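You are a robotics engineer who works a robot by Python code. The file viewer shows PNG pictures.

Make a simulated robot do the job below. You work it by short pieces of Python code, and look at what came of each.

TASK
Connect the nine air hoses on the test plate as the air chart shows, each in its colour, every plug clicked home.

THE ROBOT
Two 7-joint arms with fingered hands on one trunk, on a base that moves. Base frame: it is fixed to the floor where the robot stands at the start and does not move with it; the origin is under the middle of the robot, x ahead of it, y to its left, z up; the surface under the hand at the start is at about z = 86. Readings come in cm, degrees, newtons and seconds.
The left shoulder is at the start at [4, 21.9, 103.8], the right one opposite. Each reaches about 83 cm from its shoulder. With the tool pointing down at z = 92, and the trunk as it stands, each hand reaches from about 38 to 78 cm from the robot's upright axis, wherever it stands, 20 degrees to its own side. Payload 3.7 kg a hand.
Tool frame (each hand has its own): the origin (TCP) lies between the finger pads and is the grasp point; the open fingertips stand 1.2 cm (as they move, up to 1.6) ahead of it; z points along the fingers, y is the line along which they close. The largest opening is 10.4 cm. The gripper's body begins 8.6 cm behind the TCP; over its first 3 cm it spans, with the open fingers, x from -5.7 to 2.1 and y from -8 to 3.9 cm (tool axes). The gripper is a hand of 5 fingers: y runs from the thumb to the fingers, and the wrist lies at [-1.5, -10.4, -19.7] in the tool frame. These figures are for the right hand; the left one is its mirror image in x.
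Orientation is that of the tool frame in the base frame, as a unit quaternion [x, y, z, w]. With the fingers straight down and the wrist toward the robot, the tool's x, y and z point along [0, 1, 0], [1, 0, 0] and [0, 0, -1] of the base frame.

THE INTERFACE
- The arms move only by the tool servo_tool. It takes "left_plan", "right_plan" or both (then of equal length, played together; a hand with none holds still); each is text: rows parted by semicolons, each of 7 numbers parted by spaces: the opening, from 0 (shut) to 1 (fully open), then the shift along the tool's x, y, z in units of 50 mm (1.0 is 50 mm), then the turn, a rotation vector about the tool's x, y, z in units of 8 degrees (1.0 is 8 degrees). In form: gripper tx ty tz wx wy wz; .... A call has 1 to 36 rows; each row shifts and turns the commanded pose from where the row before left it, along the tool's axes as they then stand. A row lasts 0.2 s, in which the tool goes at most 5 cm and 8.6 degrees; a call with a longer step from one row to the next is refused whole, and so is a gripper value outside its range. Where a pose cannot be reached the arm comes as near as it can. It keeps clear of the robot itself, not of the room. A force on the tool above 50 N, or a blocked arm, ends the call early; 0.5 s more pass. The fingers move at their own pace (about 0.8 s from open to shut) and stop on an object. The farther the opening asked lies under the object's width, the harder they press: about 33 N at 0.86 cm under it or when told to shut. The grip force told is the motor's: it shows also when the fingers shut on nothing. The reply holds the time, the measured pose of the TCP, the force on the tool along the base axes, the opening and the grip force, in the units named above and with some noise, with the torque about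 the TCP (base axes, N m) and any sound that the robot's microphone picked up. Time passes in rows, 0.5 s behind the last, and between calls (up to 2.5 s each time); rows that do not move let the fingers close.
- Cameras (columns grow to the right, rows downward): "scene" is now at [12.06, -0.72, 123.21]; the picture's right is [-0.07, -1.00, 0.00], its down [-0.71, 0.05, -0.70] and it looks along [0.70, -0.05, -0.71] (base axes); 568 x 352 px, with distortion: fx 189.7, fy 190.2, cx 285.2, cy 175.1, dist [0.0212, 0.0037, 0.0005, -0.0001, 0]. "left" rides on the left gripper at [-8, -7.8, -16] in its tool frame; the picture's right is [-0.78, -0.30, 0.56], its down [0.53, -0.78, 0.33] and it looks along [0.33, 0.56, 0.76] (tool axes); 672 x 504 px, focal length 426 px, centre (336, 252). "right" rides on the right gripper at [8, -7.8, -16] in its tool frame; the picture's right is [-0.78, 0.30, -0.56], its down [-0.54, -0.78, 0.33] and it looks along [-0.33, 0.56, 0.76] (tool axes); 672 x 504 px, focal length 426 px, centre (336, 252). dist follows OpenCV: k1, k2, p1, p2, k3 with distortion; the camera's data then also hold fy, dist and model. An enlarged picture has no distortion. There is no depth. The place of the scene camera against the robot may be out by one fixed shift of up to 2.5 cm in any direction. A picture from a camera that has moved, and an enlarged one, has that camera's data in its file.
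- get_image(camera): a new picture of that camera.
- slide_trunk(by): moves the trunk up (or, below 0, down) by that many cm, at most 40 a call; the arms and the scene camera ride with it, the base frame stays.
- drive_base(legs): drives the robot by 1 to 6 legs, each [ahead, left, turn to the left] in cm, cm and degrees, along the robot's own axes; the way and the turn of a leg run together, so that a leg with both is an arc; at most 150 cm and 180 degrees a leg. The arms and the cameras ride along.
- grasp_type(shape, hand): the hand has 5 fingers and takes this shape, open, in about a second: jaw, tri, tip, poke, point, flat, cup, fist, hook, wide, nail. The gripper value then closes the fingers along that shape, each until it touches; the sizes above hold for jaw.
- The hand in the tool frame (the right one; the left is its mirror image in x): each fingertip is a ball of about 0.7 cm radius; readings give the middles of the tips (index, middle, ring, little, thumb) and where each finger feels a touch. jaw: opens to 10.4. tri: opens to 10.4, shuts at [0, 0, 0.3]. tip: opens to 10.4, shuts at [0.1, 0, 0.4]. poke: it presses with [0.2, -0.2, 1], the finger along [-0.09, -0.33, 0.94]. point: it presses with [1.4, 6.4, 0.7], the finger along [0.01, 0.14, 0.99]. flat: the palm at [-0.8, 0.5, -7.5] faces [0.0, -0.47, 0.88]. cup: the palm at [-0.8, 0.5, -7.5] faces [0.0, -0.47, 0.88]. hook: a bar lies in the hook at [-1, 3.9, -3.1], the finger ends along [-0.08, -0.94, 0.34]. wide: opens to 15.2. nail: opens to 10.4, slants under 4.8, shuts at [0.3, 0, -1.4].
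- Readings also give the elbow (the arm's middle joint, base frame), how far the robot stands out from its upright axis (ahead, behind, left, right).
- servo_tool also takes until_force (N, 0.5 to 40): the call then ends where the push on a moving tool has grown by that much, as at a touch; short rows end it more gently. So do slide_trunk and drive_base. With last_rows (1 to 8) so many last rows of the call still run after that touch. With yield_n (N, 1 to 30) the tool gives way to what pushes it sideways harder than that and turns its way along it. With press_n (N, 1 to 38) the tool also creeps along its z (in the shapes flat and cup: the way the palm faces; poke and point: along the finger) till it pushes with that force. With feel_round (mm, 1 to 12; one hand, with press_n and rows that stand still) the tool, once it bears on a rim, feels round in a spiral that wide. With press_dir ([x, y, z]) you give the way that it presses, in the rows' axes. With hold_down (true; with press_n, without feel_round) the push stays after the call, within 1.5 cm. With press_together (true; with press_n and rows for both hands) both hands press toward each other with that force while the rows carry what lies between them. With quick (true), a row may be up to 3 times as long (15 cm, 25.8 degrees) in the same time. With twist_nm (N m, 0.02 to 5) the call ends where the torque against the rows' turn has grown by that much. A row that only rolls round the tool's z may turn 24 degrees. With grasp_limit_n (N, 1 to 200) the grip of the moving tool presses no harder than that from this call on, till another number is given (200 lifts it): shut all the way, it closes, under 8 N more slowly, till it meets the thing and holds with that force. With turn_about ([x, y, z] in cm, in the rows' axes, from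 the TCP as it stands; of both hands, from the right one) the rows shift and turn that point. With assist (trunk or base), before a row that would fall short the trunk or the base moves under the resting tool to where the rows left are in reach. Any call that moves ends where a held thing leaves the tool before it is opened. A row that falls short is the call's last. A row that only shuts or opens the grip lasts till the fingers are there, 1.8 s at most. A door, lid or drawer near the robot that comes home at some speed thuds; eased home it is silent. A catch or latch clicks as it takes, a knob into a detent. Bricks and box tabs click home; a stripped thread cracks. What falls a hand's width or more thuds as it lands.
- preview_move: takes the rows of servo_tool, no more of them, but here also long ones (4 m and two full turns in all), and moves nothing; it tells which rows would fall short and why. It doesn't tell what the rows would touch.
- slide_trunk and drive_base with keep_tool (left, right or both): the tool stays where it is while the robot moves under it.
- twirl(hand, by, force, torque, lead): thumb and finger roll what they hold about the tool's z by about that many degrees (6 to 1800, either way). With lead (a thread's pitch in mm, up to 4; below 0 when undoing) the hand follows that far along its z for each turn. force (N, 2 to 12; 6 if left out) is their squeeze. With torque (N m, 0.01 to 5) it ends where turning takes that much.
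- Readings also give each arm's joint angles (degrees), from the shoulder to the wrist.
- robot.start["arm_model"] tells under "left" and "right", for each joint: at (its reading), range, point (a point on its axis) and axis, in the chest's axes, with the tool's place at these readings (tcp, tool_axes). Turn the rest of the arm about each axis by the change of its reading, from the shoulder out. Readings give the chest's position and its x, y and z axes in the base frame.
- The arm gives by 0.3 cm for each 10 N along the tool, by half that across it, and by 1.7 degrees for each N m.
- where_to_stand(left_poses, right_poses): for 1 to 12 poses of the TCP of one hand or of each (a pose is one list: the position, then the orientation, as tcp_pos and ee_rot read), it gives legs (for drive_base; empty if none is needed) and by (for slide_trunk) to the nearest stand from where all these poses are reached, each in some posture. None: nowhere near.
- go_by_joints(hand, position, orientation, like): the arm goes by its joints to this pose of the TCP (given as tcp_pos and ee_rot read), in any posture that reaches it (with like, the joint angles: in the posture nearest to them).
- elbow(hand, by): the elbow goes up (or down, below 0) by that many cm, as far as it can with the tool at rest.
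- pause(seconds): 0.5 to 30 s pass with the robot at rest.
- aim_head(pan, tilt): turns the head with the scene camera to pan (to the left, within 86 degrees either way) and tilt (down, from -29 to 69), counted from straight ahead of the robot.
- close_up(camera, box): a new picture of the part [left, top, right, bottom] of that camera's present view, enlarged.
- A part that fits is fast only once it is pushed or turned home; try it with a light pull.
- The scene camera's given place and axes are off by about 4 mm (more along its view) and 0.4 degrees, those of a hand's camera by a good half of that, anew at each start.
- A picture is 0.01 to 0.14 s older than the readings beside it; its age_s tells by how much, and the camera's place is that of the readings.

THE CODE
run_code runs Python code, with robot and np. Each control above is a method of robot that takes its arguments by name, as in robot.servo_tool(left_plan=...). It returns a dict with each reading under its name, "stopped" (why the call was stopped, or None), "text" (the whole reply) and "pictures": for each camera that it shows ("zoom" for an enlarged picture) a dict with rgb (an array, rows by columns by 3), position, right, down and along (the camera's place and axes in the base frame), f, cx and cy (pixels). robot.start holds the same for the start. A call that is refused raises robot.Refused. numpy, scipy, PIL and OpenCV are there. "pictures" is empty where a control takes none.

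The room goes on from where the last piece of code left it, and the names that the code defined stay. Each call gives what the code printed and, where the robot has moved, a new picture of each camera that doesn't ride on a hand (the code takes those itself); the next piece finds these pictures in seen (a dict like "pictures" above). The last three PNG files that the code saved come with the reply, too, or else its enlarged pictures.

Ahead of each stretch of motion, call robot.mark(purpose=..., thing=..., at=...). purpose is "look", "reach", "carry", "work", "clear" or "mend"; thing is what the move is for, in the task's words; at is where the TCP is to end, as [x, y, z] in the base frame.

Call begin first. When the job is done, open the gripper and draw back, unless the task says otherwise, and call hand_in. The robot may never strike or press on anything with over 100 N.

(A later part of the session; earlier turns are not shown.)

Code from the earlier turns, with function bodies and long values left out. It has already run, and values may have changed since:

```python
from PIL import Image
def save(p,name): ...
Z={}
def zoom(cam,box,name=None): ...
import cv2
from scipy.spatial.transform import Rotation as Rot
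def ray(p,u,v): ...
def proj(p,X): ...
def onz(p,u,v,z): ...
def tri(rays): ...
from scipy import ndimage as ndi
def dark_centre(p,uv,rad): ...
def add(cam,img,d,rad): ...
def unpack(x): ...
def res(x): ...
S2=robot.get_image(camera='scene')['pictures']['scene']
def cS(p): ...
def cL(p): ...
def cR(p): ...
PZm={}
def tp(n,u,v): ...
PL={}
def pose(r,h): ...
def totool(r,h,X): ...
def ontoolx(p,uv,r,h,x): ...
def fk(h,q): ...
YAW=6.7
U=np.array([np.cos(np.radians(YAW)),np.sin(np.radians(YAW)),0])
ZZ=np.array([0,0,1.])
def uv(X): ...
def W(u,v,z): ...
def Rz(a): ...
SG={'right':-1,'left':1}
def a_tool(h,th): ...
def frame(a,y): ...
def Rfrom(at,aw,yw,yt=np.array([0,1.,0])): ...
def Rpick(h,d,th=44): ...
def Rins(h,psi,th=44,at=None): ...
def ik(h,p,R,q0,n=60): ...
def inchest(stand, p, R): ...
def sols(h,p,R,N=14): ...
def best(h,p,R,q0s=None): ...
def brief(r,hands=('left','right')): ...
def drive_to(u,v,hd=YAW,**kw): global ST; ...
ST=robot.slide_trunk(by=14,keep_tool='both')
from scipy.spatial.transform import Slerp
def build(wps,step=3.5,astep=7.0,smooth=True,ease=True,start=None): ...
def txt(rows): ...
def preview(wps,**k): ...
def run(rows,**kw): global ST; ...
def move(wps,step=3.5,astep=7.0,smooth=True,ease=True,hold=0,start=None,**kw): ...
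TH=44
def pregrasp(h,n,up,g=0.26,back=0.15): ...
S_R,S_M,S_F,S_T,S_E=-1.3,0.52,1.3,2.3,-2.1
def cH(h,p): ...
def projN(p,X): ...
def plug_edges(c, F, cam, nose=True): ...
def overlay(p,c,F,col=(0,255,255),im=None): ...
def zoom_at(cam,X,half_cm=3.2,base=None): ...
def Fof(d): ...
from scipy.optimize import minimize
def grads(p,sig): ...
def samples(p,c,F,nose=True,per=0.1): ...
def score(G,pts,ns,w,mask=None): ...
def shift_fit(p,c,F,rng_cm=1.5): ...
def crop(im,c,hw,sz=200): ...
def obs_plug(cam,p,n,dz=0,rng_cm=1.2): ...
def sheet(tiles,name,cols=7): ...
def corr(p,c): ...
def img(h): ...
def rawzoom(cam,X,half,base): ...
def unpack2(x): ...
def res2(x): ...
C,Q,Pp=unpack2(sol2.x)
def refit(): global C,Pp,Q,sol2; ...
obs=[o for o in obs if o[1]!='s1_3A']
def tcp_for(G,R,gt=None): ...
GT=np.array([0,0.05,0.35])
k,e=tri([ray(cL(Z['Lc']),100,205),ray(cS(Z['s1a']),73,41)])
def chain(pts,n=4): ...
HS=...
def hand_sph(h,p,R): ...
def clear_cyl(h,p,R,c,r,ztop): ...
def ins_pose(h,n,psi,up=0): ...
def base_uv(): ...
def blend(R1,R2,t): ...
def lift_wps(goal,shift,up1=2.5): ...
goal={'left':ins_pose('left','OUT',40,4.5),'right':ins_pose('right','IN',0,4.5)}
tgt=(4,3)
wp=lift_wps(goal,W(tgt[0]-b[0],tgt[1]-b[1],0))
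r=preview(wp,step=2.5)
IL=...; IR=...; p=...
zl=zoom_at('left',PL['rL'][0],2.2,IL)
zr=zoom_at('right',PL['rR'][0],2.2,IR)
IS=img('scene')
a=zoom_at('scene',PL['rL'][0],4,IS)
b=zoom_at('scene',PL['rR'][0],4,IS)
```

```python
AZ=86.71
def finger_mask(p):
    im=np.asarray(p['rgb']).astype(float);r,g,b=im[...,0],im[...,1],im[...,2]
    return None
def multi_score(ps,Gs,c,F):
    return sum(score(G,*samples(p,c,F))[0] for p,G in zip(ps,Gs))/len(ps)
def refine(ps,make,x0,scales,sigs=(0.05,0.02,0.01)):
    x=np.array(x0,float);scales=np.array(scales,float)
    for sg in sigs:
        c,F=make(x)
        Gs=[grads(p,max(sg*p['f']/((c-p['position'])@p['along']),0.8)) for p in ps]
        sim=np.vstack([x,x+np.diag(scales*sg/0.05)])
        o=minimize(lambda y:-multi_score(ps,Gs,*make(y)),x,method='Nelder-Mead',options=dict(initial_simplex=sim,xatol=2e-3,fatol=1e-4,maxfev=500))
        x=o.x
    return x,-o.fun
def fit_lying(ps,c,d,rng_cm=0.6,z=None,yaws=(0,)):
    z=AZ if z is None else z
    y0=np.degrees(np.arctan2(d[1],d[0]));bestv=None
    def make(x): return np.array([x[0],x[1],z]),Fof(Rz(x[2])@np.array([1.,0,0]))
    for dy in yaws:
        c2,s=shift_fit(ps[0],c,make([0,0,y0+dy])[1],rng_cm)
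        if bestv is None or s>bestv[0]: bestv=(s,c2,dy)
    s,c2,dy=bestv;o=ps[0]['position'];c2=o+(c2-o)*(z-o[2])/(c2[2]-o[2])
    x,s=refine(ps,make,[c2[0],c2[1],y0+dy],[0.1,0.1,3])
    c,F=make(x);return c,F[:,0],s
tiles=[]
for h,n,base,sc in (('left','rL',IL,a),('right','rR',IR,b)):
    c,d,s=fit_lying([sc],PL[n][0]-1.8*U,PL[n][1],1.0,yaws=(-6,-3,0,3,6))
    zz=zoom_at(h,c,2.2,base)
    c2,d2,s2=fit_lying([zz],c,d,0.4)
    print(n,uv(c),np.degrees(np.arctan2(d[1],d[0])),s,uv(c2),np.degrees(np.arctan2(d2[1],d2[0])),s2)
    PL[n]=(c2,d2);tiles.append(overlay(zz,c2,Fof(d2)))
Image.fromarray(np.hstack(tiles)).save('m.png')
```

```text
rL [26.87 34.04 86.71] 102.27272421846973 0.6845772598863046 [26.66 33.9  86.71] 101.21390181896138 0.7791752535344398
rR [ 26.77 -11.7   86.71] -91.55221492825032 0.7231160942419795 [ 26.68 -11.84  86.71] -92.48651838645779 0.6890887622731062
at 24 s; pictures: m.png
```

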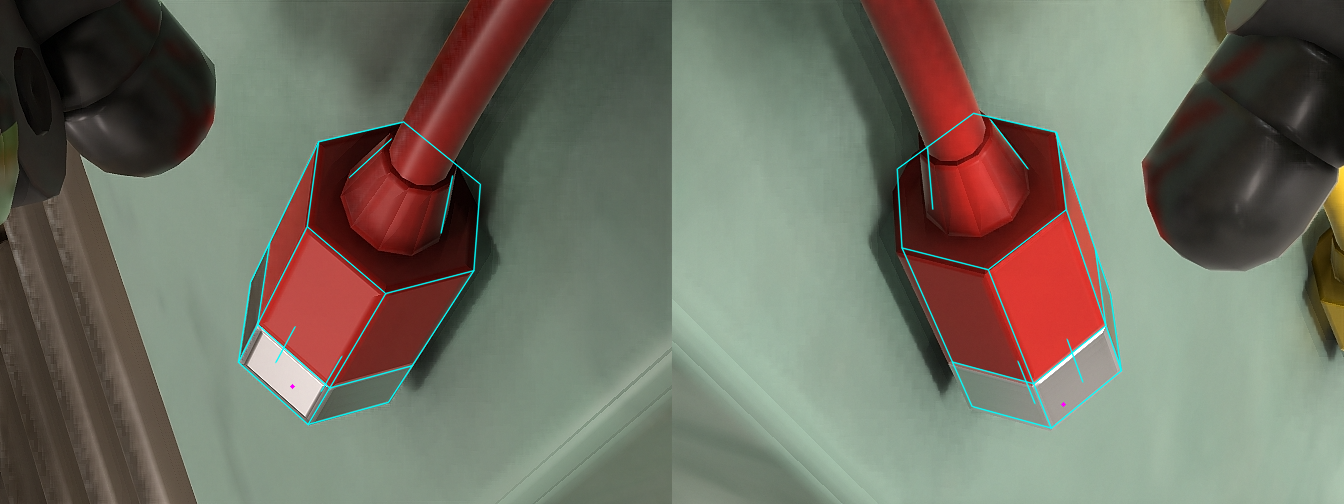

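```python
RH=0.805
GRIP={'left':0.26,'right':0.26}
wp={'left':[pregrasp('left','rL',2.2),pregrasp('left','rL',0.12)],'right':[pregrasp('right','rR',2.2),pregrasp('right','rR',0.12)]}
robot.mark(purpose='mend',thing='red hose plugs',at=wp['left'][-1][0].round(1).tolist())
move(wp,step=0.8,astep=4,grasp_limit_n=10)
def tipsz(h):
    p,R=pose(ST,h);T=np.array(ST[h+'_fingertips'])[[0,4]];return T,np.array([uv(p+R@t) for t in T])
for h in ('left','right'): print(h,*tipsz(h))
ST=robot.servo_tool(left_plan='0 0 0 0 0 0 0',right_plan='0 0 0 0 0 0 0',grasp_limit_n=10);GRIP={'left':0,'right':0}
brief(ST)
for h in ('left','right'): print(h,*tipsz(h))
wp={h:[(pose(ST,h)[0]+ZZ*1.6-0.3*(pose(ST,h)[1]@a_tool(h,TH)),None,0)] for h in ('left','right')}
robot.mark(purpose='carry',thing='red hose',at=goal['right'][0].round(1).tolist())
move(wp,step=0.8)
for h in ('left','right'): print(h,*tipsz(h))
IL=img('left');IR=img('right')
zl=zoom_at('left',pose(ST,'left')[0],3.2,IL);zr=zoom_at('right',pose(ST,'right')[0],3.2,IR)
Image.fromarray(np.hstack([zl['rgb'],zr['rgb']])).save('m.png')
```

```text
t 25.7 stopped: None | base [-25.25, 8.28, 6.6] chest z 117.72
  left uvz [26.67 33.67 87.22] F [0.3, 0.3, -0.3] T [-0.04, 0.01, -0.01] w 2.8 gf 0.1 q [81, 28, -108, 101, 32, -105, 67]
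  right uvz [ 26.85 -11.58  87.12] F [0.2, 0.3, -0.1] T [0.02, -0.01, 0.0] w 2.77 gf 0.0 q [83, 25, -110, 97, 37, -106, 71]
  >> left joints allow a turn about the tool's z of: [160.0, -80.0]
  >> right joints allow a turn about the tool's z of: [70.0, -150.0]
   err left [0.03 0.18 0.15] deg 0.3
   err right [ 0.15 -0.15  0.05] deg 0.3
left [[-0.02  2.04  0.33]
 [ 0.03 -2.1   0.31]] [[28.69 34.04 86.98]
 [24.56 33.76 87.02]]
right [[ 0.05  1.96  0.33]
 [-0.03 -2.12  0.29]] [[ 28.76 -12.09  86.85]
 [ 24.72 -11.47  86.94]]
t 27.2 stopped: None | base [-25.25, 8.28, 6.6] chest z 117.73
  left uvz [26.66 33.66 87.26] F [-0.5, 0.1, 0.7] T [-0.01, 0.0, 0.03] w 1.37 gf 6.2 q [81, 28, -108, 101, 32, -105, 67]
  right uvz [ 26.84 -11.59  87.16] F [0.0, 0.2, 1.3] T [0.0, 0.01, -0.01] w 1.02 gf 9.8 q [83, 25, -110, 97, 37, -106, 71]
  >> left_touch: [[-0.21, 0.7, 0.51], -, -, -, [-0.24, -0.88, 0.44]]
  >> right_touch: [[0.18, 0.78, 0.4], -, -, -, [0.23, -0.81, 0.55]]
  >> left joints allow a turn about the tool's z of: [160.0, -80.0]
  >> right joints allow a turn about the tool's z of: [70.0, -150.0]
left [[-0.07  1.27  0.42]
 [-0.02 -1.38  0.22]] [[27.91 34.01 86.92]
 [25.27 33.7  87.09]]
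right [[ 0.1   1.18  0.4 ]
 [-0.03 -1.26  0.31]] [[ 27.97 -11.99  86.81]
 [ 25.56 -11.63  86.97]]
t 28.8 stopped: stopped in row 4 (left hand): the held thing left the tool; the commanded pose is now the measured one | base [-25.25, 8.28, 6.6] chest z 117.73
  left uvz [26.67 33.27 88.63] F [0.0, -0.3, 0.1] T [0.03, 0.0, 0.0] w 0.68 gf 6.6 q [82, 28, -107, 102, 33, -106, 66]
  right uvz [ 26.91 -11.29  88.63] F [0.5, -0.4, 0.0] T [0.02, -0.02, -0.02] w 1.27 gf 4.8 q [84, 25, -109, 98, 38, -107, 70]
  >> right_touch: [[0.2, 0.71, 0.45], -, -, -, [0.21, -0.82, 0.54]]
  >> left joints allow a turn about the tool's z of: [160.0, -80.0]
  >> right joints allow a turn about the tool's z of: [70.0, -150.0]
  >> stopped in row 4 (left hand): the held thing left the tool; the commanded pose is now the measured one
   err left [-0.01 -0.1  -0.23] 
   err right [ 0.02  0.01 -0.13] 
left [[-0.2   0.56  0.21]
 [-0.07 -0.71  0.02]] [[27.23 33.32 88.34]
 [25.97 33.18 88.56]]
right [[ 0.07  1.27  0.42]
 [-0.03 -1.26  0.31]] [[ 28.12 -11.74  88.29]
 [ 25.62 -11.33  88.44]]
at 29 s; pictures: scene, m.png
```

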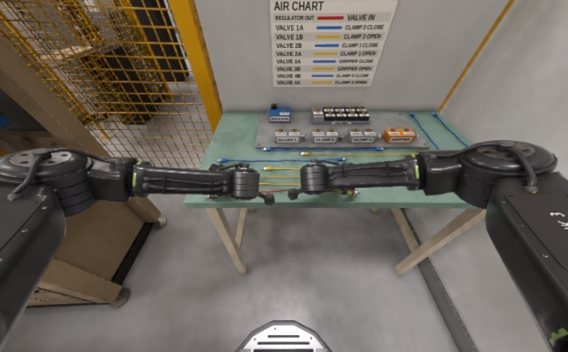

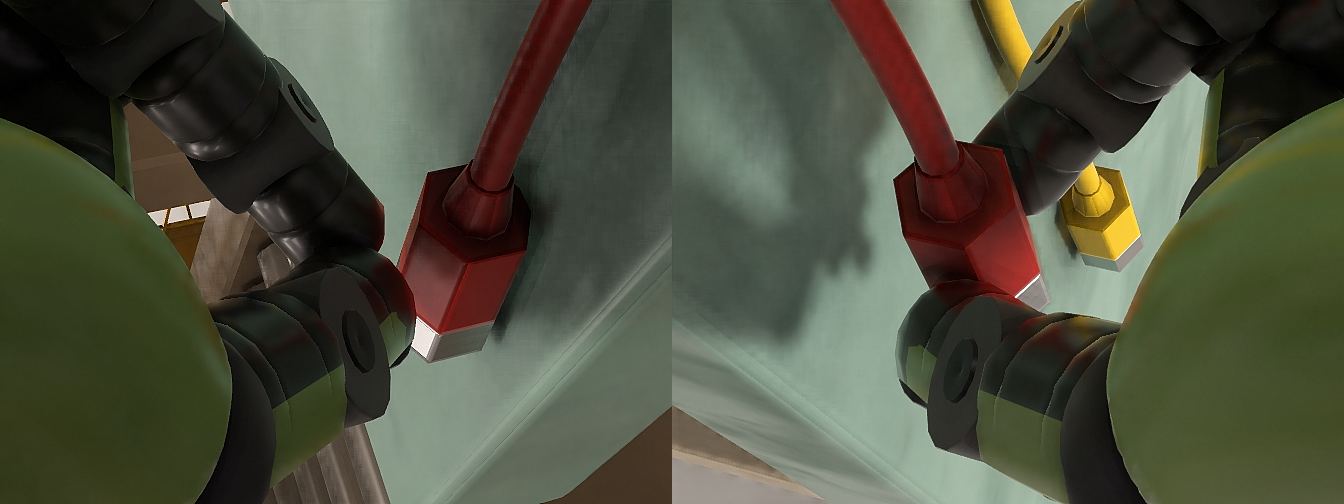

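```python
c,d,s=fit_lying([zl],*PL['rL'],0.8,yaws=(-6,-3,0,3,6))
print(uv(c),np.degrees(np.arctan2(d[1],d[0])),s,uv(PL['rL'][0]))
PL['rL']=(c,d)
def fit_held(h,ps,x0=None,rng_cm=0.5,r=None):
    # plug pose in the tool frame: centre(3), pitch(theta), side tilt, roll
    p,R=pose(ST if r is None else r,h)
    def tool(x):
        F=frame(a_tool(h,x[3]),np.array([0,1.,0]))@Rot.from_euler('zx',[x[4],x[5]],degrees=True).as_matrix()
        return np.array(x[:3]),F
    def make(x):
        c,F=tool(x);return p+R@c,R@F
    if x0 is None: x0=np.r_[GT+0.15*a_tool(h,TH),TH,0,0]
    bestv=None
    for dth in (0,-6,6,-12,12):
        x=np.array(x0,float);x[3]+=dth
        c2,s=shift_fit(ps[0],*make(x),rng_cm)
        if bestv is None or s>bestv[0]:
            x[:3]=R.T@(c2-p);bestv=(s,x)
    x,s=refine(ps,make,bestv[1],[0.1,0.1,0.1,3,3,4])
    return x,s,make(x),tool(x)
x,s,(cw,Fw),(ct,Ft)=fit_held('right',[zr])
print(x,s,uv(cw),uv(Fw[:,0]))
Image.fromarray(np.hstack([overlay(zl,c,Fof(d)),overlay(zr,cw,Fw)])).save('m.png')
```

```text
[26.62 34.41 86.71] 105.94759305219495 0.5866261779044418 [26.66 33.9  86.71]
[ 0.31  0.13  0.51 45.71  0.77  0.31] 0.6169829707974969 [ 27.02 -11.46  88.05] [-0.14 -0.99  0.03]
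at 29 s; pictures: m.png
```

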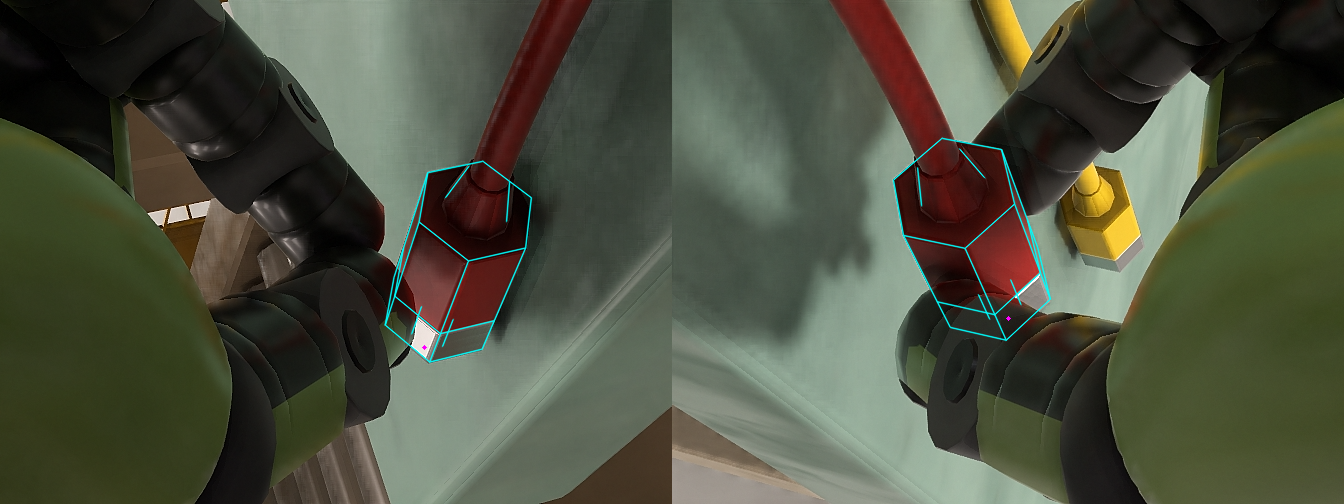

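```python
def YT(h): return np.array([-SG[h]*0.035,1,0.055])
def Rpick(h,d,th=44):
    y=np.cross(ZZ,d)*(1 if h=='right' else -1)
    return Rfrom(a_tool(h,th),d,y,YT(h))
GT=np.array([0,-0.03,0.35])
dR=Fw[:,0].copy();dR[2]=0;dR/=np.linalg.norm(dR)
PL['rR']=(np.r_[cw[:2]-0.1*U[:2],AZ],dR)
robot.mark(purpose='mend',thing='red hose plugs',at=pregrasp('left','rL',0)[0].round(1).tolist())
GRIP={'left':0.26,'right':0}
pr=pregrasp('right','rR',0.35,g=0)
wp={'left':[pregrasp('left','rL',1.9)],'right':[pr]}
rows=build(wp,step=0.6,astep=3)
st={'left':wp['left'][0][:2],'right':pr[:2]}
GRIP={'left':0.26,'right':0.22}
wp2={'left':[pregrasp('left','rL',-0.15)],'right':[pregrasp('right','rR',-0.12,g=0.22)]}
rows2=build(wp2,step=0.6,astep=3,start=st)
for h in rows: rows[h]+=rows2[h]
run(rows,grasp_limit_n=12)
for h in ('left','right'): print(h,*tipsz(h))
IL=img('left');IR=img('right')
zl=zoom_at('left',pose(ST,'left')[0],3.2,IL);zr=zoom_at('right',pose(ST,'right')[0],3.2,IR)
Image.fromarray(np.hstack([overlay(zl,PL['rL'][0],Fof(PL['rL'][1])),overlay(zr,PL['rR'][0],Fof(PL['rR'][1]))])).save('m.png')
```

```text
t 31.3 stopped: None | base [-25.25, 8.28, 6.6] chest z 117.64
  left uvz [26.78 34.13 86.94] F [0.0, -0.4, 1.9] T [-0.02, 0.0, -0.02] w 2.55 gf 0.0 q [79, 27, -107, 99, 30, -108, 71]
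  right uvz [ 26.89 -11.17  87.05] F [1.7, 1.1, 5.4] T [-0.02, 0.1, 0.0] w 2.3 gf 0.0 q [82, 24, -111, 98, 34, -107, 74]
  >> left_touch: [[-0.3, 2.28, 1.32], -, -, -, [-0.38, -2.1, 0.82]]
  >> right_touch: [-, -, -, -, [0.16, -2.0, 1.27]]
  >> left joints allow a turn about the tool's z of: [160.0, -70.0]
  >> right joints allow a turn about the tool's z of: [70.0, -160.0]
left [[ 0.02  2.06  0.36]
 [ 0.09 -2.05  0.24]] [[28.79 34.73 86.83]
 [24.73 34.03 86.71]]
right [[ 0.08  1.83  0.41]
 [-0.18 -1.68  0.23]] [[ 28.68 -11.69  86.83]
 [ 25.19 -11.21  86.91]]
at 31 s; pictures: scene, m.png
```

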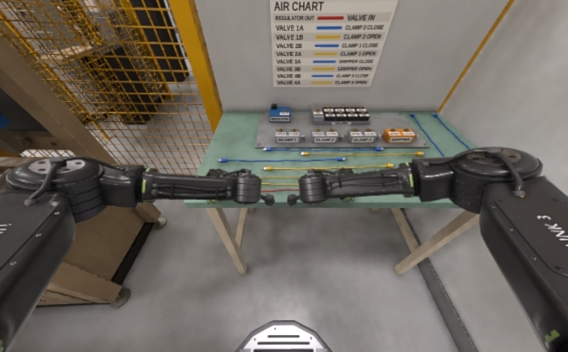

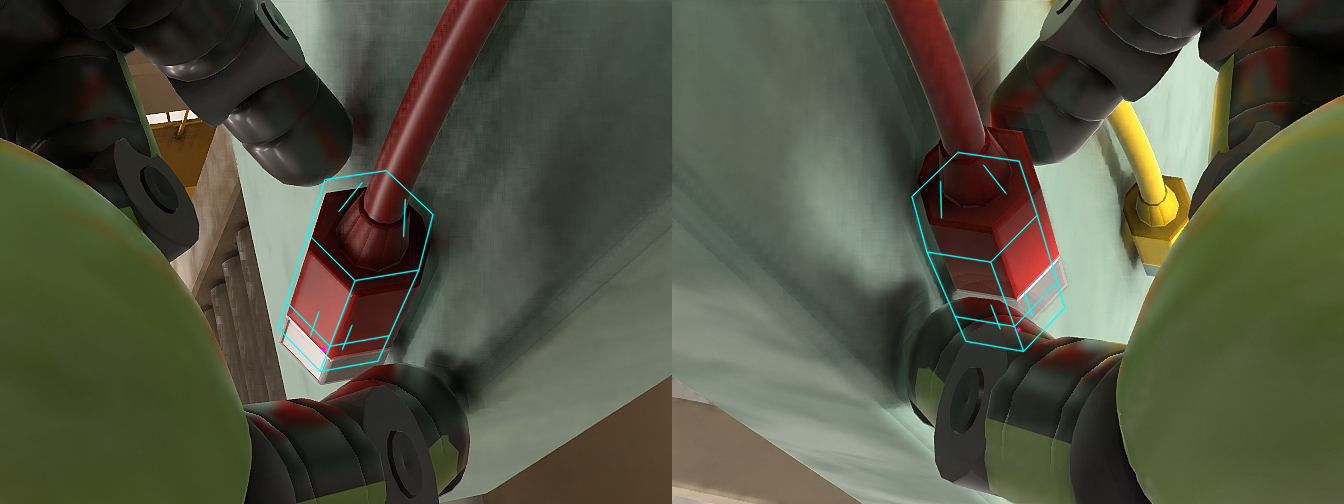

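```python
ST=robot.servo_tool(left_plan='0 0 0 0 0 0 0',right_plan='0 0 0 0 0 0 0',grasp_limit_n=12);GRIP={'left':0,'right':0}
brief(ST)
for h in ('left','right'): print(h,*tipsz(h))
wp={h:[(pose(ST,h)[0]+ZZ*1.8-0.3*(pose(ST,h)[1]@a_tool(h,TH)),None,0)] for h in ('left','right')}
robot.mark(purpose='carry',thing='red hose',at=goal['right'][0].round(1).tolist())
move(wp,step=0.8)
for h in ('left','right'): print(h,*tipsz(h))
HX={}
def look_held(hs=('left','right'),extra=None,show=True):
    tiles=[]
    for h in hs:
        z=zoom_at(h,pose(ST,h)[0],2.8)
        x,s,(cw,Fw),(ct,Ft)=fit_held(h,[z],HX.get(h))
        HX[h]=x;print(h,'held',x,'score %.2f'%s,'centre',uv(cw),'axis',uv(Fw[:,0]));tiles.append(overlay(z,cw,Fw))
    if show: Image.fromarray(np.hstack(tiles)).save('held.png')
look_held()
```

```text
t 32.8 stopped: None | base [-25.26, 8.28, 6.6] chest z 117.57
  left uvz [26.6  34.04 87.02] F [-2.2, -0.6, 5.3] T [0.02, -0.03, 0.02] w 0.55 gf 12.1 q [79, 27, -107, 99, 30, -109, 71]
  right uvz [ 26.87 -11.17  86.99] F [-0.3, -0.4, 5.5] T [-0.07, -0.04, 0.0] w 1.2 gf 11.5 q [82, 24, -111, 98, 33, -107, 74]
  >> left_touch: [[-0.19, 0.71, 0.68], -, -, -, [-0.08, -1.34, 0.54]]
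  >> right_touch: [[0.19, 0.9, 0.63], -, -, -, [0.02, -0.79, 0.35]]
  >> left joints allow a turn about the tool's z of: [160.0, -70.0]
  >> right joints allow a turn about the tool's z of: [70.0, -160.0]
left [[-0.1   0.79  0.49]
 [ 0.12 -1.66  0.36]] [[27.36 34.45 86.66]
 [24.92 34.11 86.75]]
right [[ 0.07  1.12  0.31]
 [-0.22 -1.25  0.17]] [[ 27.97 -11.51  86.8 ]
 [ 25.59 -11.26  86.94]]
t 34.0 stopped: None | base [-25.25, 8.28, 6.6] chest z 117.67
  left uvz [26.82 33.7  88.68] F [0.1, 0.8, 0.5] T [0.01, 0.0, -0.01] w 0.81 gf 5.4 q [80, 27, -106, 100, 31, -110, 70]
  right uvz [ 27.04 -10.88  88.74] F [0.2, 0.2, 0.2] T [-0.01, 0.01, 0.01] w 1.16 gf 5.5 q [83, 24, -110, 99, 34, -108, 73]
  >> left_touch: [[0.02, 0.59, 0.26], -, -, -, [-0.25, -0.98, 0.34]]
  >> right_touch: [[0.16, 0.79, 0.49], -, -, -, [0.11, -0.81, 0.45]]
  >> left joints allow a turn about the tool's z of: [160.0, -70.0]
  >> right joints allow a turn about the tool's z of: [70.0, -160.0]
   err left [ 0.16 -0.04 -0.14] 
   err right [ 0.12 -0.   -0.05] 
left [[-0.11  1.05  0.6 ]
 [-0.13 -1.56  0.31]] [[27.83 34.22 88.25]
 [25.28 33.59 88.27]]
right [[ 0.1   1.35  0.44]
 [-0.1  -1.24  0.36]] [[ 28.35 -11.33  88.45]
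 [ 25.77 -11.02  88.48]]
left held [ 0.18 -0.01  0.41 43.19 -1.42 -8.51] score 0.64 centre [26.75 34.12 88.52] axis [-0.18  0.98 -0.02]
right held [ 0.37  0.05  0.38 44.38 -1.14  2.88] score 0.61 centre [ 27.12 -10.91  88.21] axis [-0.17 -0.99  0.  ]
at 34 s; pictures: scene, held.png
```

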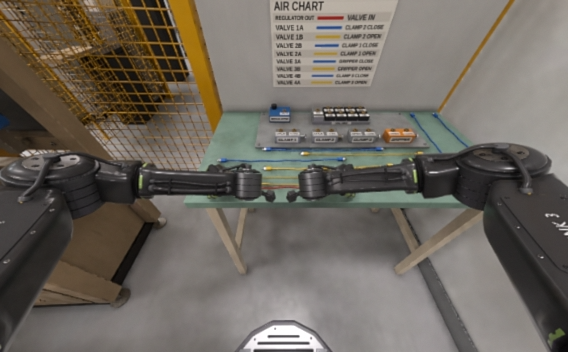

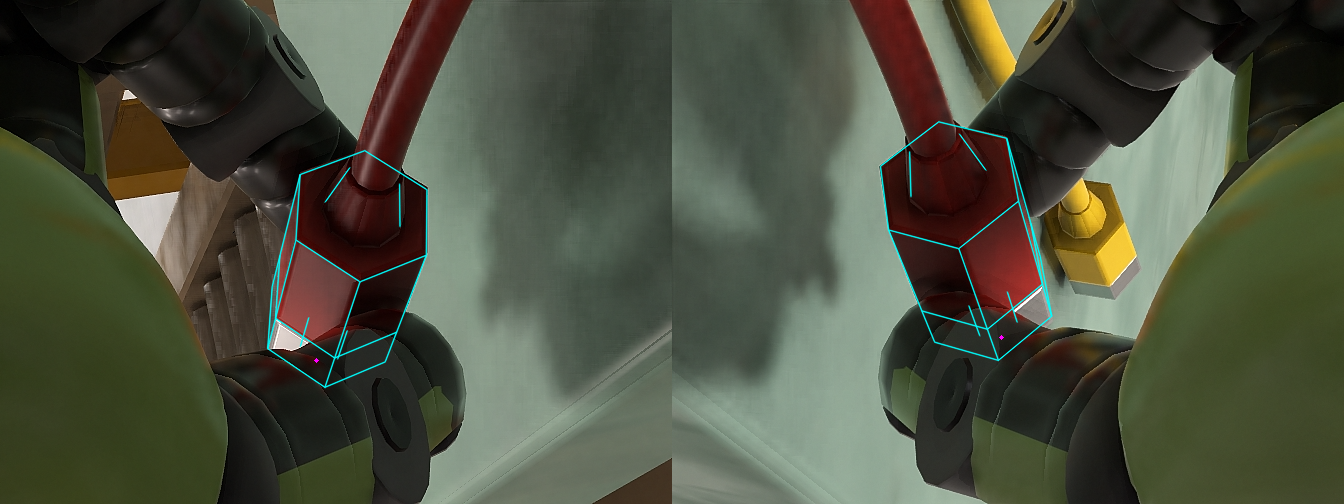

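```python
b=base_uv();tgt=(4,3)
goal={'left':ins_pose('left','OUT',40,4.5),'right':ins_pose('right','IN',0,4.5)}
wp=lift_wps(goal,W(tgt[0]-b[0],tgt[1]-b[1],0),up1=1.5)
move(wp,step=2.5,astep=6)
for h in ('left','right'): print(h,*tipsz(h))
look_held()
p=zoom('scene',[200,60,380,172],'z')
```

```text
t 38.8 stopped: None | base [-25.25, 8.28, 6.6] chest z 117.69
  left uvz [45.58 18.85 97.73] F [0.0, -0.1, -1.0] T [0.03, 0.04, 0.01] w 0.63 gf 5.7 q [70, 26, -72, 82, 26, -62, 117]
  right uvz [46.13  2.71 97.8 ] F [0.3, 0.0, -0.8] T [-0.01, 0.05, -0.03] w 1.11 gf 5.8 q [73, 27, -68, 58, 89, -42, 34]
  >> left_touch: [[-0.01, 0.46, 0.38], -, -, -, [-0.08, -1.0, 0.39]]
  >> right_touch: [[0.14, 0.73, 0.53], -, -, -, [0.06, -0.78, 0.51]]
  >> left joints allow a turn about the tool's z of: [130.0, -90.0]
  >> right joints allow a turn about the tool's z of: [70.0, -40.0]
   err left [ 0.06 -0.04 -0.16] deg 0.3
   err right [-0.04  0.19 -0.09] deg 0.3
left [[-0.11  1.05  0.6 ]
 [-0.01 -1.58  0.26]] [[46.7  19.15 97.38]
 [44.5  17.69 97.55]]
right [[ 0.09  1.08  0.39]
 [-0.18 -1.32  0.26]] [[47.21  3.04 97.58]
 [44.81  2.75 97.49]]
left held [ 0.31 -0.01  0.45 42.71 -0.64 -9.28] score 0.53 centre [45.63 18.77 97.19] axis [ 0.01 -0.03 -1.  ]
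right held [ 0.32  0.04  0.45 43.51  1.36  1.43] score 0.40 centre [46.17  3.24 97.7 ] axis [ 0.02  0.01 -1.  ]
at 39 s; pictures: scene, held.png, z.png
```

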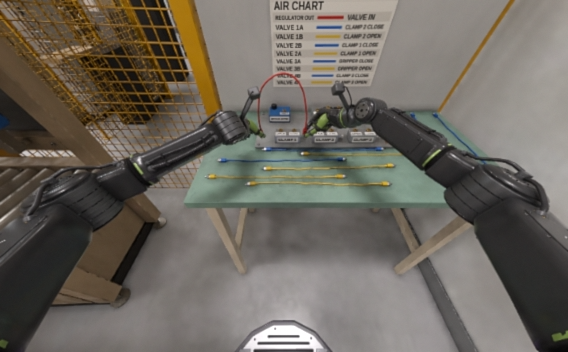

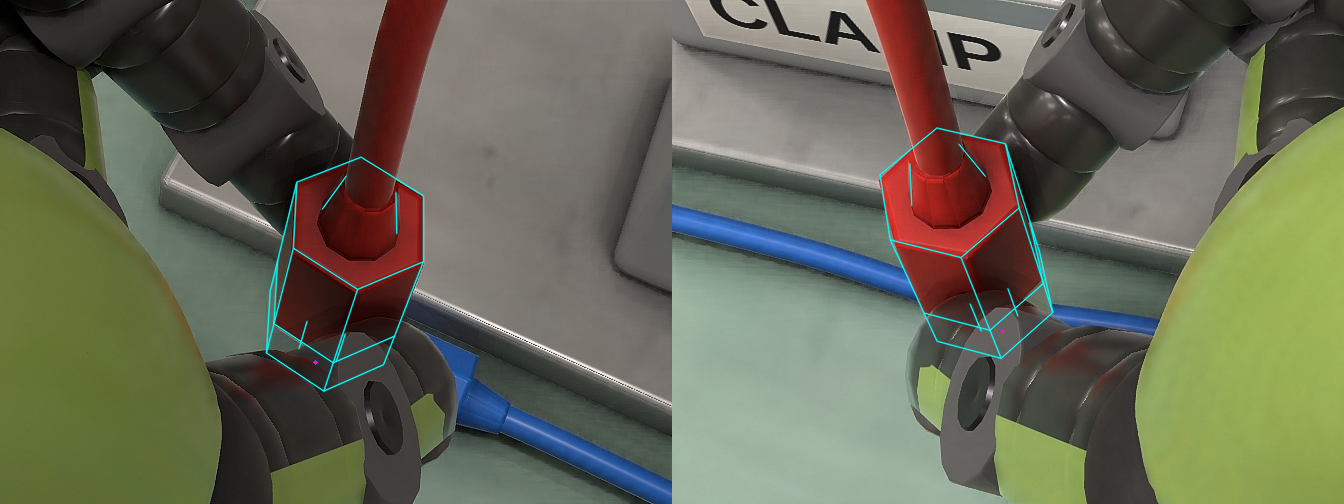

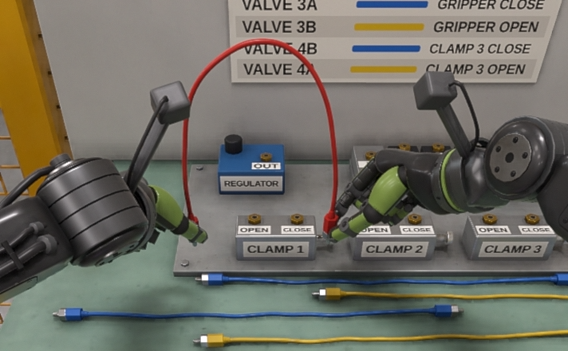

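```python
robot.mark(purpose='carry',thing='red hose',at=goal['right'][0].round(1).tolist())
drive_to(4,3)
IL=img('left');IR=img('right');IS=img('scene')
Image.fromarray(np.hstack([IL['rgb'],IR['rgb']])).save('m.png')
look_held()
a=zoom_at('scene',Q['OUT']+3*ZZ,6,IS);b=zoom_at('scene',Q['IN']+3*ZZ,6,IS)
Image.fromarray(np.hstack([a['rgb'],b['rgb']])).save('m2.png')
```

```text
t 42.0 stopped: None | base [4.06, 2.99, 6.7] chest z 117.62
  left uvz [73.39 10.58 97.78] F [0.0, 0.5, 0.3] T [-0.03, 0.01, -0.03] w 0.67 gf 5.5 q [70, 26, -72, 82, 26, -63, 117]
  right uvz [74.12 -5.62 97.85] F [0.4, 0.0, -0.4] T [0.0, 0.02, 0.0] w 1.11 gf 5.2 q [73, 27, -68, 58, 89, -42, 34]
  >> left_touch: [[-0.02, 0.61, 0.42], -, -, -, [-0.13, -0.98, 0.4]]
  >> right_touch: [[0.18, 0.65, 0.46], -, -, -, [0.12, -0.7, 0.58]]
  base uv [4.38 2.5  0.  ]
left held [  0.13   0.01   0.6   41.35  -0.93 -10.16] score 0.52 centre [73.6  10.34 97.26] axis [ 0.02 -0.05 -1.  ]
right held [ 0.3   0.07  0.53 42.68  1.33  2.53] score 0.41 centre [74.19 -5.03 97.68] axis [ 0.02  0.02 -1.  ]
at 43 s; pictures: scene, m.png, held.png, m2.png
```

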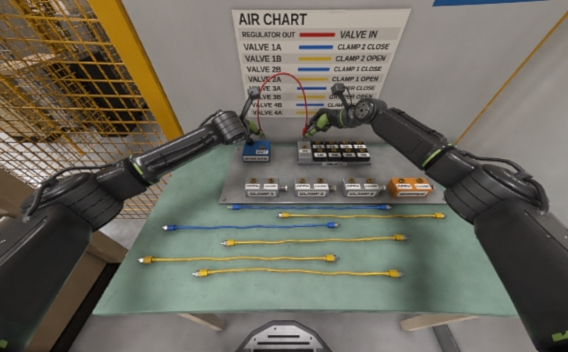

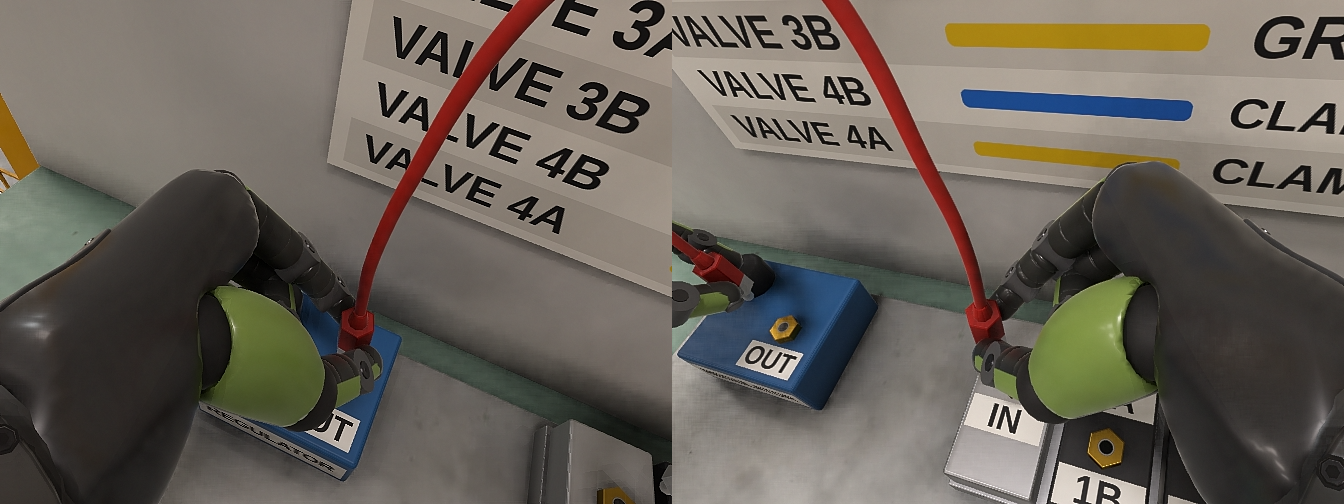

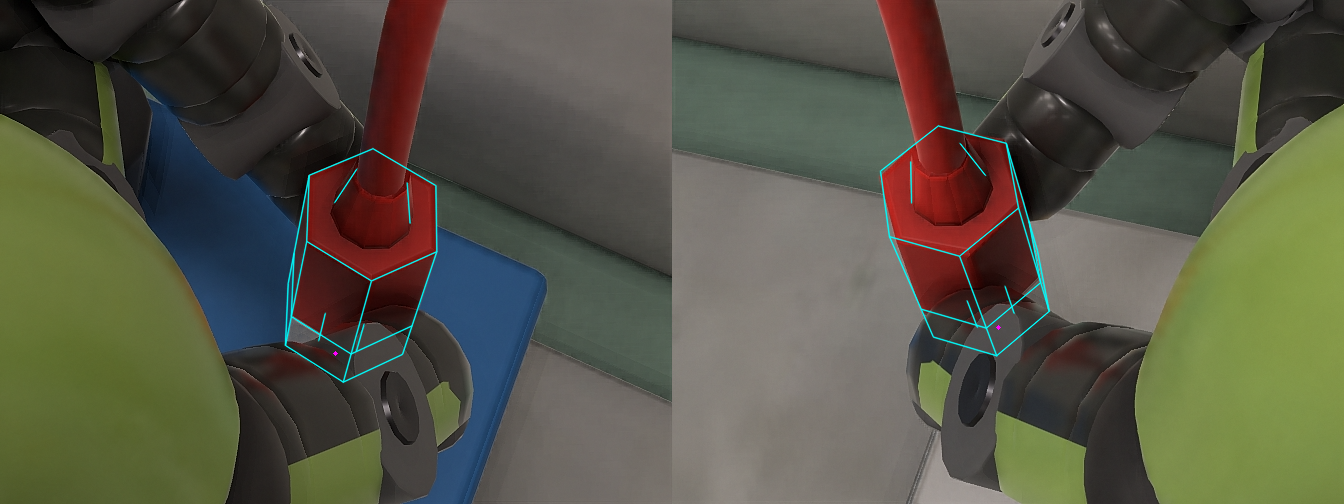

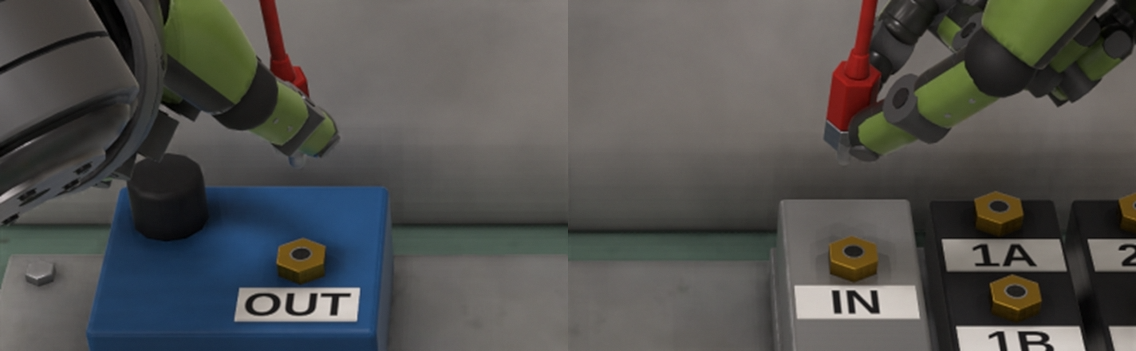

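```python
CK={'left':'L','right':'R','scene':'S'}
def cc(cam,p): return corr(p,C[CK[cam]])
def port_px(q,X,tol=0.5):
    im=cv2.GaussianBlur(np.asarray(q['rgb']).astype(np.float32),(0,0),1.0)
    r,g,b=im[...,0],im[...,1],im[...,2]
    brass=(r>g*1.08)&(g>r*0.55)&(b<0.55*r)&(r>28)
    ppc=q['f']/((X-q['position'])@q['along']);c=projN(q,X)
    holes=ndi.binary_fill_holes(brass)&~brass
    lab,n=ndi.label(holes)
    an=np.linspace(0,2*np.pi,24,endpoint=False);ring=projN(q,X+0.36*np.stack([np.cos(an),np.sin(an),0*an],1))
    A=cv2.contourArea(ring.astype(np.float32));out=None
    for k in range(1,n+1):
        yy,xx=np.nonzero(lab==k);m=np.array([xx.mean(),yy.mean()])
        if 0.6<len(xx)/A<1.45 and np.linalg.norm(m-c)<tol*ppc: out=m
    return out
NOBS=[0]
def see_ports(cam,ns,base=None,addobs=True):
    base=base or img(cam);out={}
    for n in ns:
        p=rawzoom(cam,Q[n],1.6,base)
        if p is None: continue
        q=cc(cam,p);m=port_px(q,Q[n])
        if m is None: continue
        X=onz(q,*m,Q[n][2]);out[n]=X-Q[n]
        if addobs:
            NOBS[0]+=1;k='o%d'%NOBS[0];Z[k]={a:b for a,b in p.items() if a!='rgb'};obs.append((CK[cam],k,n,m))
    print(cam,{n:uv(v)[:2].round(2).tolist() for n,v in out.items()})
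    return out
see_ports('scene',['OUT','IN','1A','1B','4A','4B','C1O','C2C','C3C','GC'],IS)
see_ports('right',['OUT','1B','1A','2B'],IR)
see_ports('left',['IN','OUT'],IL)
refit()
print(uv(Q['OUT']),uv(Q['IN']))
def look_multi(h,cams,x0=None):
    p,R=pose(ST,h)
    x0=HX[h] if x0 is None else x0
    cw=p+R@x0[:3]
    ps=[zoom_at(c,cw,2.8 if c!='scene' else 3.0) for c in cams]
    x,s,(cw,Fw),(ct,Ft)=fit_held(h,ps,x0,0.25)
    print(h,cams,'held',x,'score %.2f'%s,'centre',uv(cw),'axis',uv(Fw[:,0]),'tip',uv(cw+S_T*Fw[:,0]))
    T=[]
    for q in ps:
        T.append(crop(overlay(q,cw,Fw),projN(q,cw+0.4*Fw[:,0]),2.8*q['f']/((cw-q['position'])@q['along']),440))
    return x,T
xl,T1=look_multi('left',['left','right','scene']);xr,T2=look_multi('right',['right','scene'])
sheet(T1+T2,'m.png',3)
```

```text
scene {'OUT': [-0.02, 0.01], 'IN': [-0.04, -0.0], '1A': [-0.02, 0.01], '1B': [-0.02, 0.01], '4A': [-0.03, -0.01], '4B': [0.0, 0.0], 'C1O': [-0.0, 0.02], 'C2C': [-0.0, 0.01], 'C3C': [-0.01, 0.01], 'GC': [-0.03, -0.01]}
right {'OUT': [-0.06, -0.05], '1B': [-0.07, -0.19]}
left {}
{'L': array([-0.28, -0.05,  0.14, -0.1 ,  0.16,  0.12]), 'R': array([-0.1 ,  0.23,  0.21, -0.05,  0.28, -0.05]), 'S': array([ 0.03, -0.33,  0.34, -0.43,  0.15, -0.06,  0.04, -0.5 , -1.01])} 0.3567678642597463 [91.67 86.66]
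[73.65 10.41 91.67] [74.12 -5.51 91.67]
left ['left', 'right', 'scene'] held [ -0.07  -0.06   0.45  41.45  -1.93 -10.67] score 0.35 centre [73.58 10.27 97.51] axis [ 0.01 -0.06 -1.  ] tip [73.6  10.13 95.21]
right ['right', 'scene'] held [ 0.32 -0.04  0.55 42.18  2.75  2.36] score 0.36 centre [74.08 -5.01 97.68] axis [ 0.04  0.03 -1.  ] tip [74.18 -4.94 95.38]
at 43 s; pictures: m.png
```

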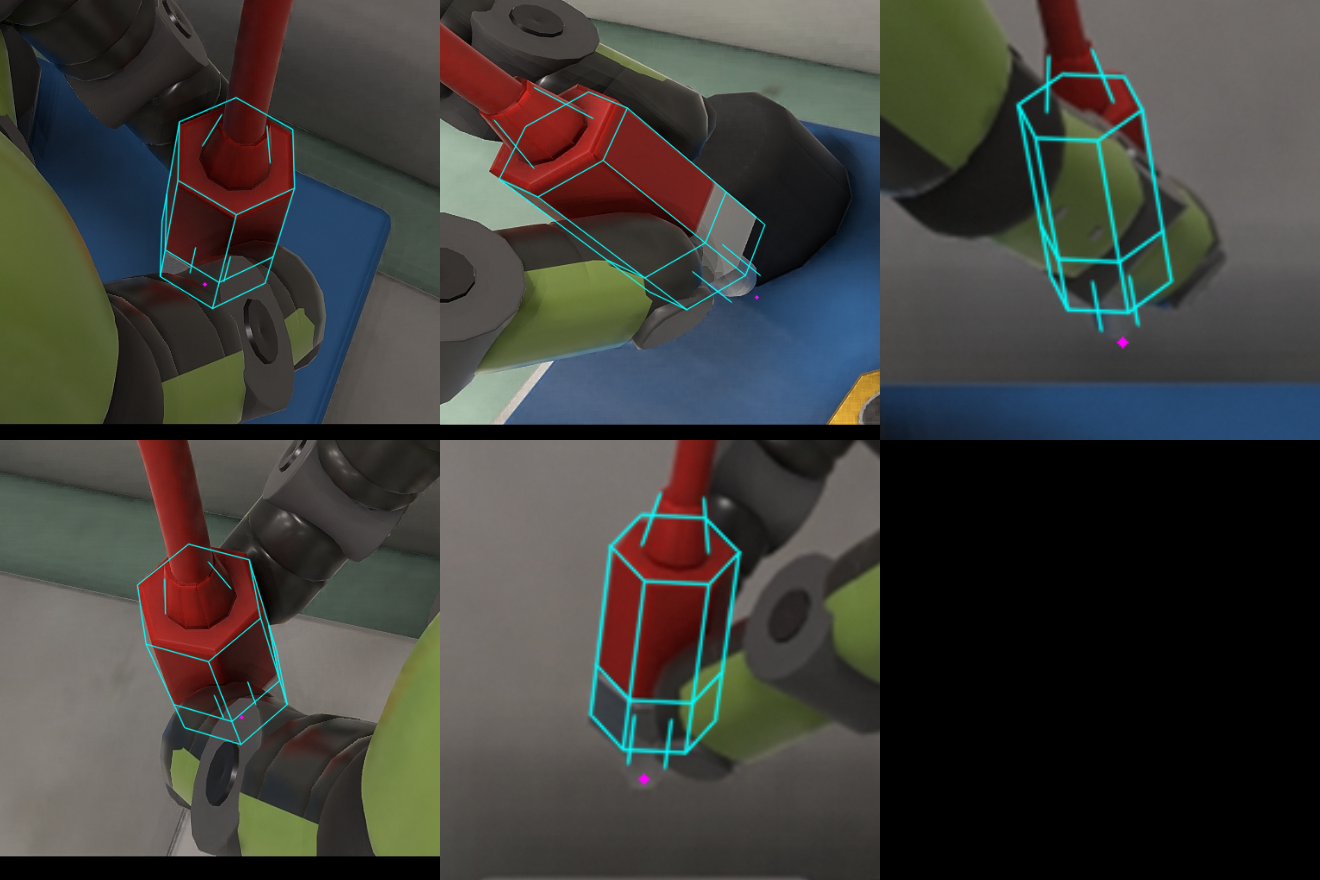

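```python
def held_tool(h,x=None):
    x=HX[h] if x is None else x
    F=frame(a_tool(h,x[3]),np.array([0,1.,0]))@Rot.from_euler('zx',[x[4],x[5]],degrees=True).as_matrix()
    return np.array(x[:3]),F
def tip_now(h):
    p,R=pose(ST,h);c,F=held_tool(h);return p+R@(c+S_T*F[:,0]),R@F[:,0]
def aim(h,X,R=None):
    if R is None: R=pose(ST,h)[1]
    c,F=held_tool(h);a=R@F[:,0];ax=np.cross(a,-ZZ)
    R2=Rot.from_rotvec(ax/max(np.linalg.norm(ax),1e-9)*np.arccos(np.clip(-a[2],-1,1))).as_matrix()@R
    return X-R2@(c+S_T*F[:,0]),R2,0
HX['left']=xl;HX['right']=xr;HX['right'][4]=1.8
wp={'left':[aim('left',Q['OUT']+0.35*ZZ)],'right':[aim('right',Q['IN']+0.35*ZZ)]}
robot.mark(purpose='carry',thing='red hose plugs to REGULATOR OUT and VALVE IN',at=wp['right'][0][0].round(1).tolist())
move(wp,step=1.2,until_force=5)
xl,T1=look_multi('left',['left','right','scene']);xr,T2=look_multi('right',['right','scene'])
a=zoom_at('scene',Q['IN']+1*ZZ,2)
sheet(T1+T2+[cv2.resize(np.asarray(a['rgb'])[:,108:459],(440,440))],'m.png',3)
```

```text
t 44.7 stopped: None | base [4.05, 2.99, 6.7] chest z 117.62
  left uvz [73.55 10.7  94.44] F [-1.0, 0.3, -0.1] T [-0.02, -0.02, 0.0] w 0.7 gf 4.9 q [68, 25, -73, 80, 23, -62, 116]
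  right uvz [74.13 -6.18 94.41] F [-0.5, 0.7, -0.6] T [-0.03, 0.03, 0.0] w 0.88 gf 5.7 q [71, 25, -68, 54, 89, -41, 31]
  >> left_touch: [[0.07, 0.56, 0.39], -, -, -, [-0.08, -0.98, 0.35]]
  >> right_touch: [[0.35, 0.6, 0.45], -, -, -, [0.11, -0.75, 0.53]]
  >> left joints allow a turn about the tool's z of: [130.0, -90.0]
  >> right joints allow a turn about the tool's z of: [60.0, -40.0]
   err left [ 0.09 -0.   -0.18] deg 0.2
   err right [-0.04 -0.06 -0.1 ] deg 0.3
left ['left', 'right', 'scene'] held [ -0.05  -0.04   0.46  40.97  -1.13 -10.25] score 0.34 centre [73.75 10.42 94.12] axis [ 0.02  0.01 -1.  ] tip [73.79 10.44 91.83]
right ['right', 'scene'] held [ 0.59  0.01  0.62 38.25  1.57 -3.26] score 0.40 centre [74.13 -5.33 94.35] axis [ 0.    0.07 -1.  ] tip [74.14 -5.16 92.06]
at 45 s; pictures: scene, m.png
```

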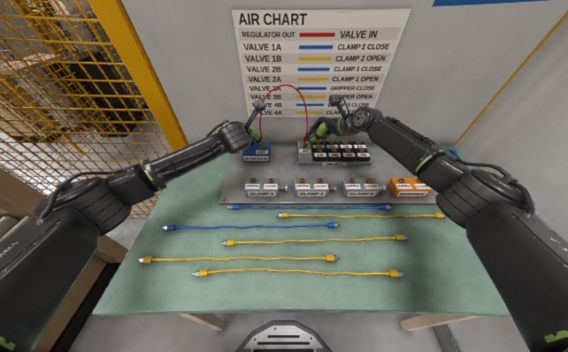

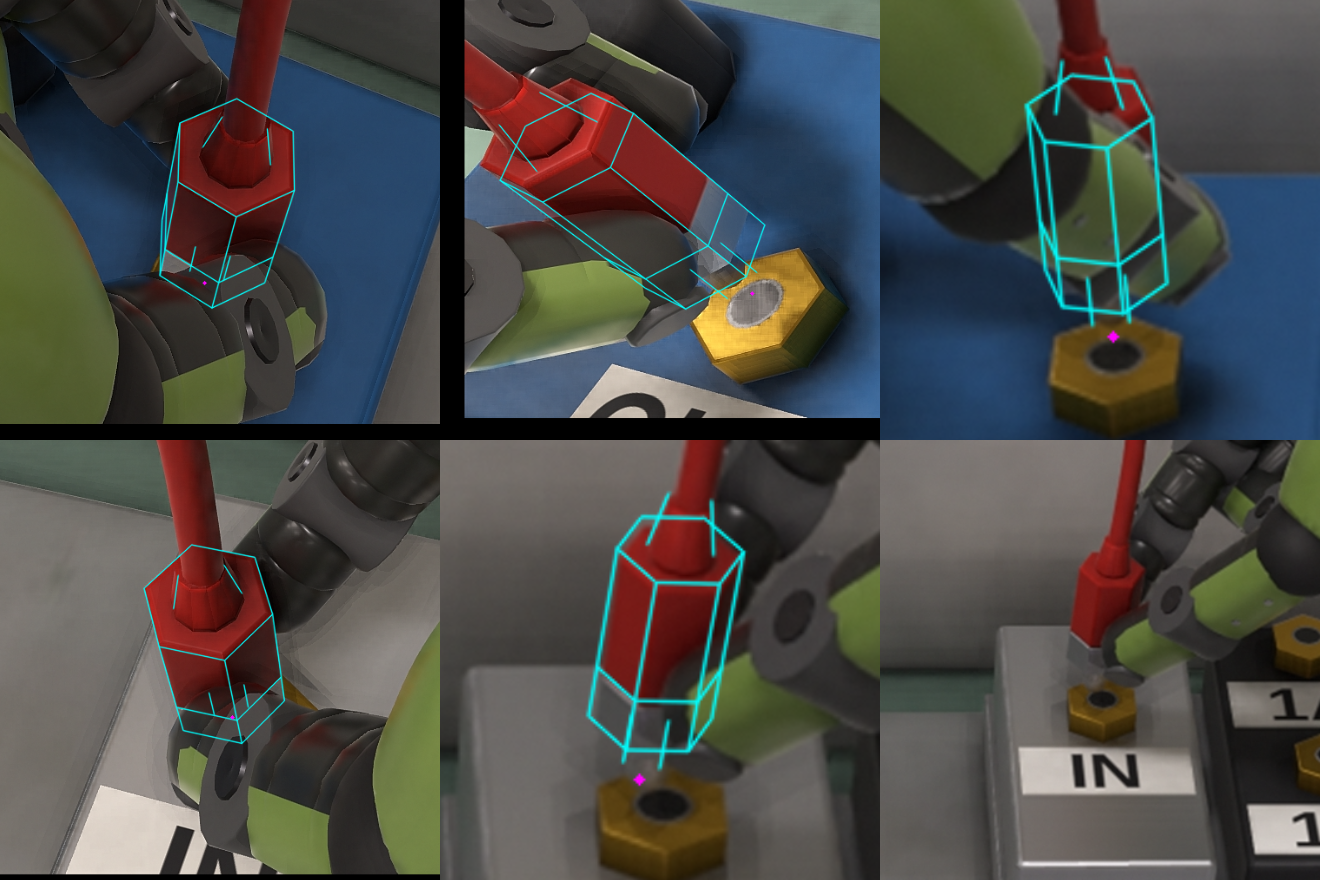

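```python
def fit_held(h,ps,x0=None,rng_cm=0.5,r=None):
    p,R=pose(ST if r is None else r,h)
    def make(x):
        c,F=held_tool(h,x);return p+R@c,R@F
    if x0 is None: x0=np.r_[GT+0.15*a_tool(h,TH),TH,0,0]
    bestv=None
    for dth in (0,-6,6,-12,12):
      for dr in (0,-10,10):
        x=np.array(x0,float);x[3]+=dth;x[5]+=dr
        c2,s=shift_fit(ps[0],*make(x),rng_cm)
        if bestv is None or s>bestv[0]:
            x[:3]=R.T@(c2-p);bestv=(s,x)
    x=bestv[1]
    # first the own camera, depth held
    rd=R.T@(make(x)[0]-ps[0]['position']);rd/=np.linalg.norm(rd);e1=R.T@ps[0]['right'];e1-=rd*(e1@rd);e2=np.cross(rd,e1)
    xb=x.copy()
    def mk(y): return np.r_[xb[:3]+y[0]*e1+y[1]*e2,y[2:5]]
    y,s=refine(ps[:1],lambda y:make(mk(y)),np.r_[0,0,x[3:]],[0.1,0.1,3,3,4]);x=mk(y)
    if len(ps)>1:
        Gs=[grads(q,max(0.03*q['f']/((make(x)[0]-q['position'])@q['along']),0.8)) for q in ps[1:]]
        ds=np.arange(-0.8,0.81,0.04);sc=[multi_score(ps[1:],Gs,*make(np.r_[x[:3]+d*rd,x[3:]]))-0.03*d*d for d in ds]
        x[:3]+=ds[int(np.argmax(sc))]*rd
        x,s=refine(ps,make,x,[0.1,0.1,0.1,3,3,4],sigs=(0.025,0.012))
    return x,s,make(x),held_tool(h,x)
xl,T1=look_multi('left',['left','right','scene'],xl);xr,T2=look_multi('right',['right','scene'],xr)
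xl2,T3=look_multi('left',['right','scene'],xl)
sheet(T1+T2+T3[:1],'m.png',3)
```

```text
left ['left', 'right', 'scene'] held [ -0.06  -0.04   0.45  41.11  -1.58 -10.64] score 0.36 centre [73.75 10.42 94.14] axis [ 0.01  0.   -1.  ] tip [73.77 10.43 91.84]
right ['right', 'scene'] held [ 0.64 -0.04  0.5  38.1   1.76 -3.01] score 0.40 centre [74.08 -5.37 94.48] axis [ 0.    0.07 -1.  ] tip [74.09 -5.2  92.18]
left ['right', 'scene'] held [ -0.28  -0.04   0.19  40.65  -2.42 -10.62] score 0.39 centre [73.74 10.42 94.48] axis [ 0.   -0.01 -1.  ] tip [73.75 10.38 92.18]
at 45 s; pictures: m.png
```

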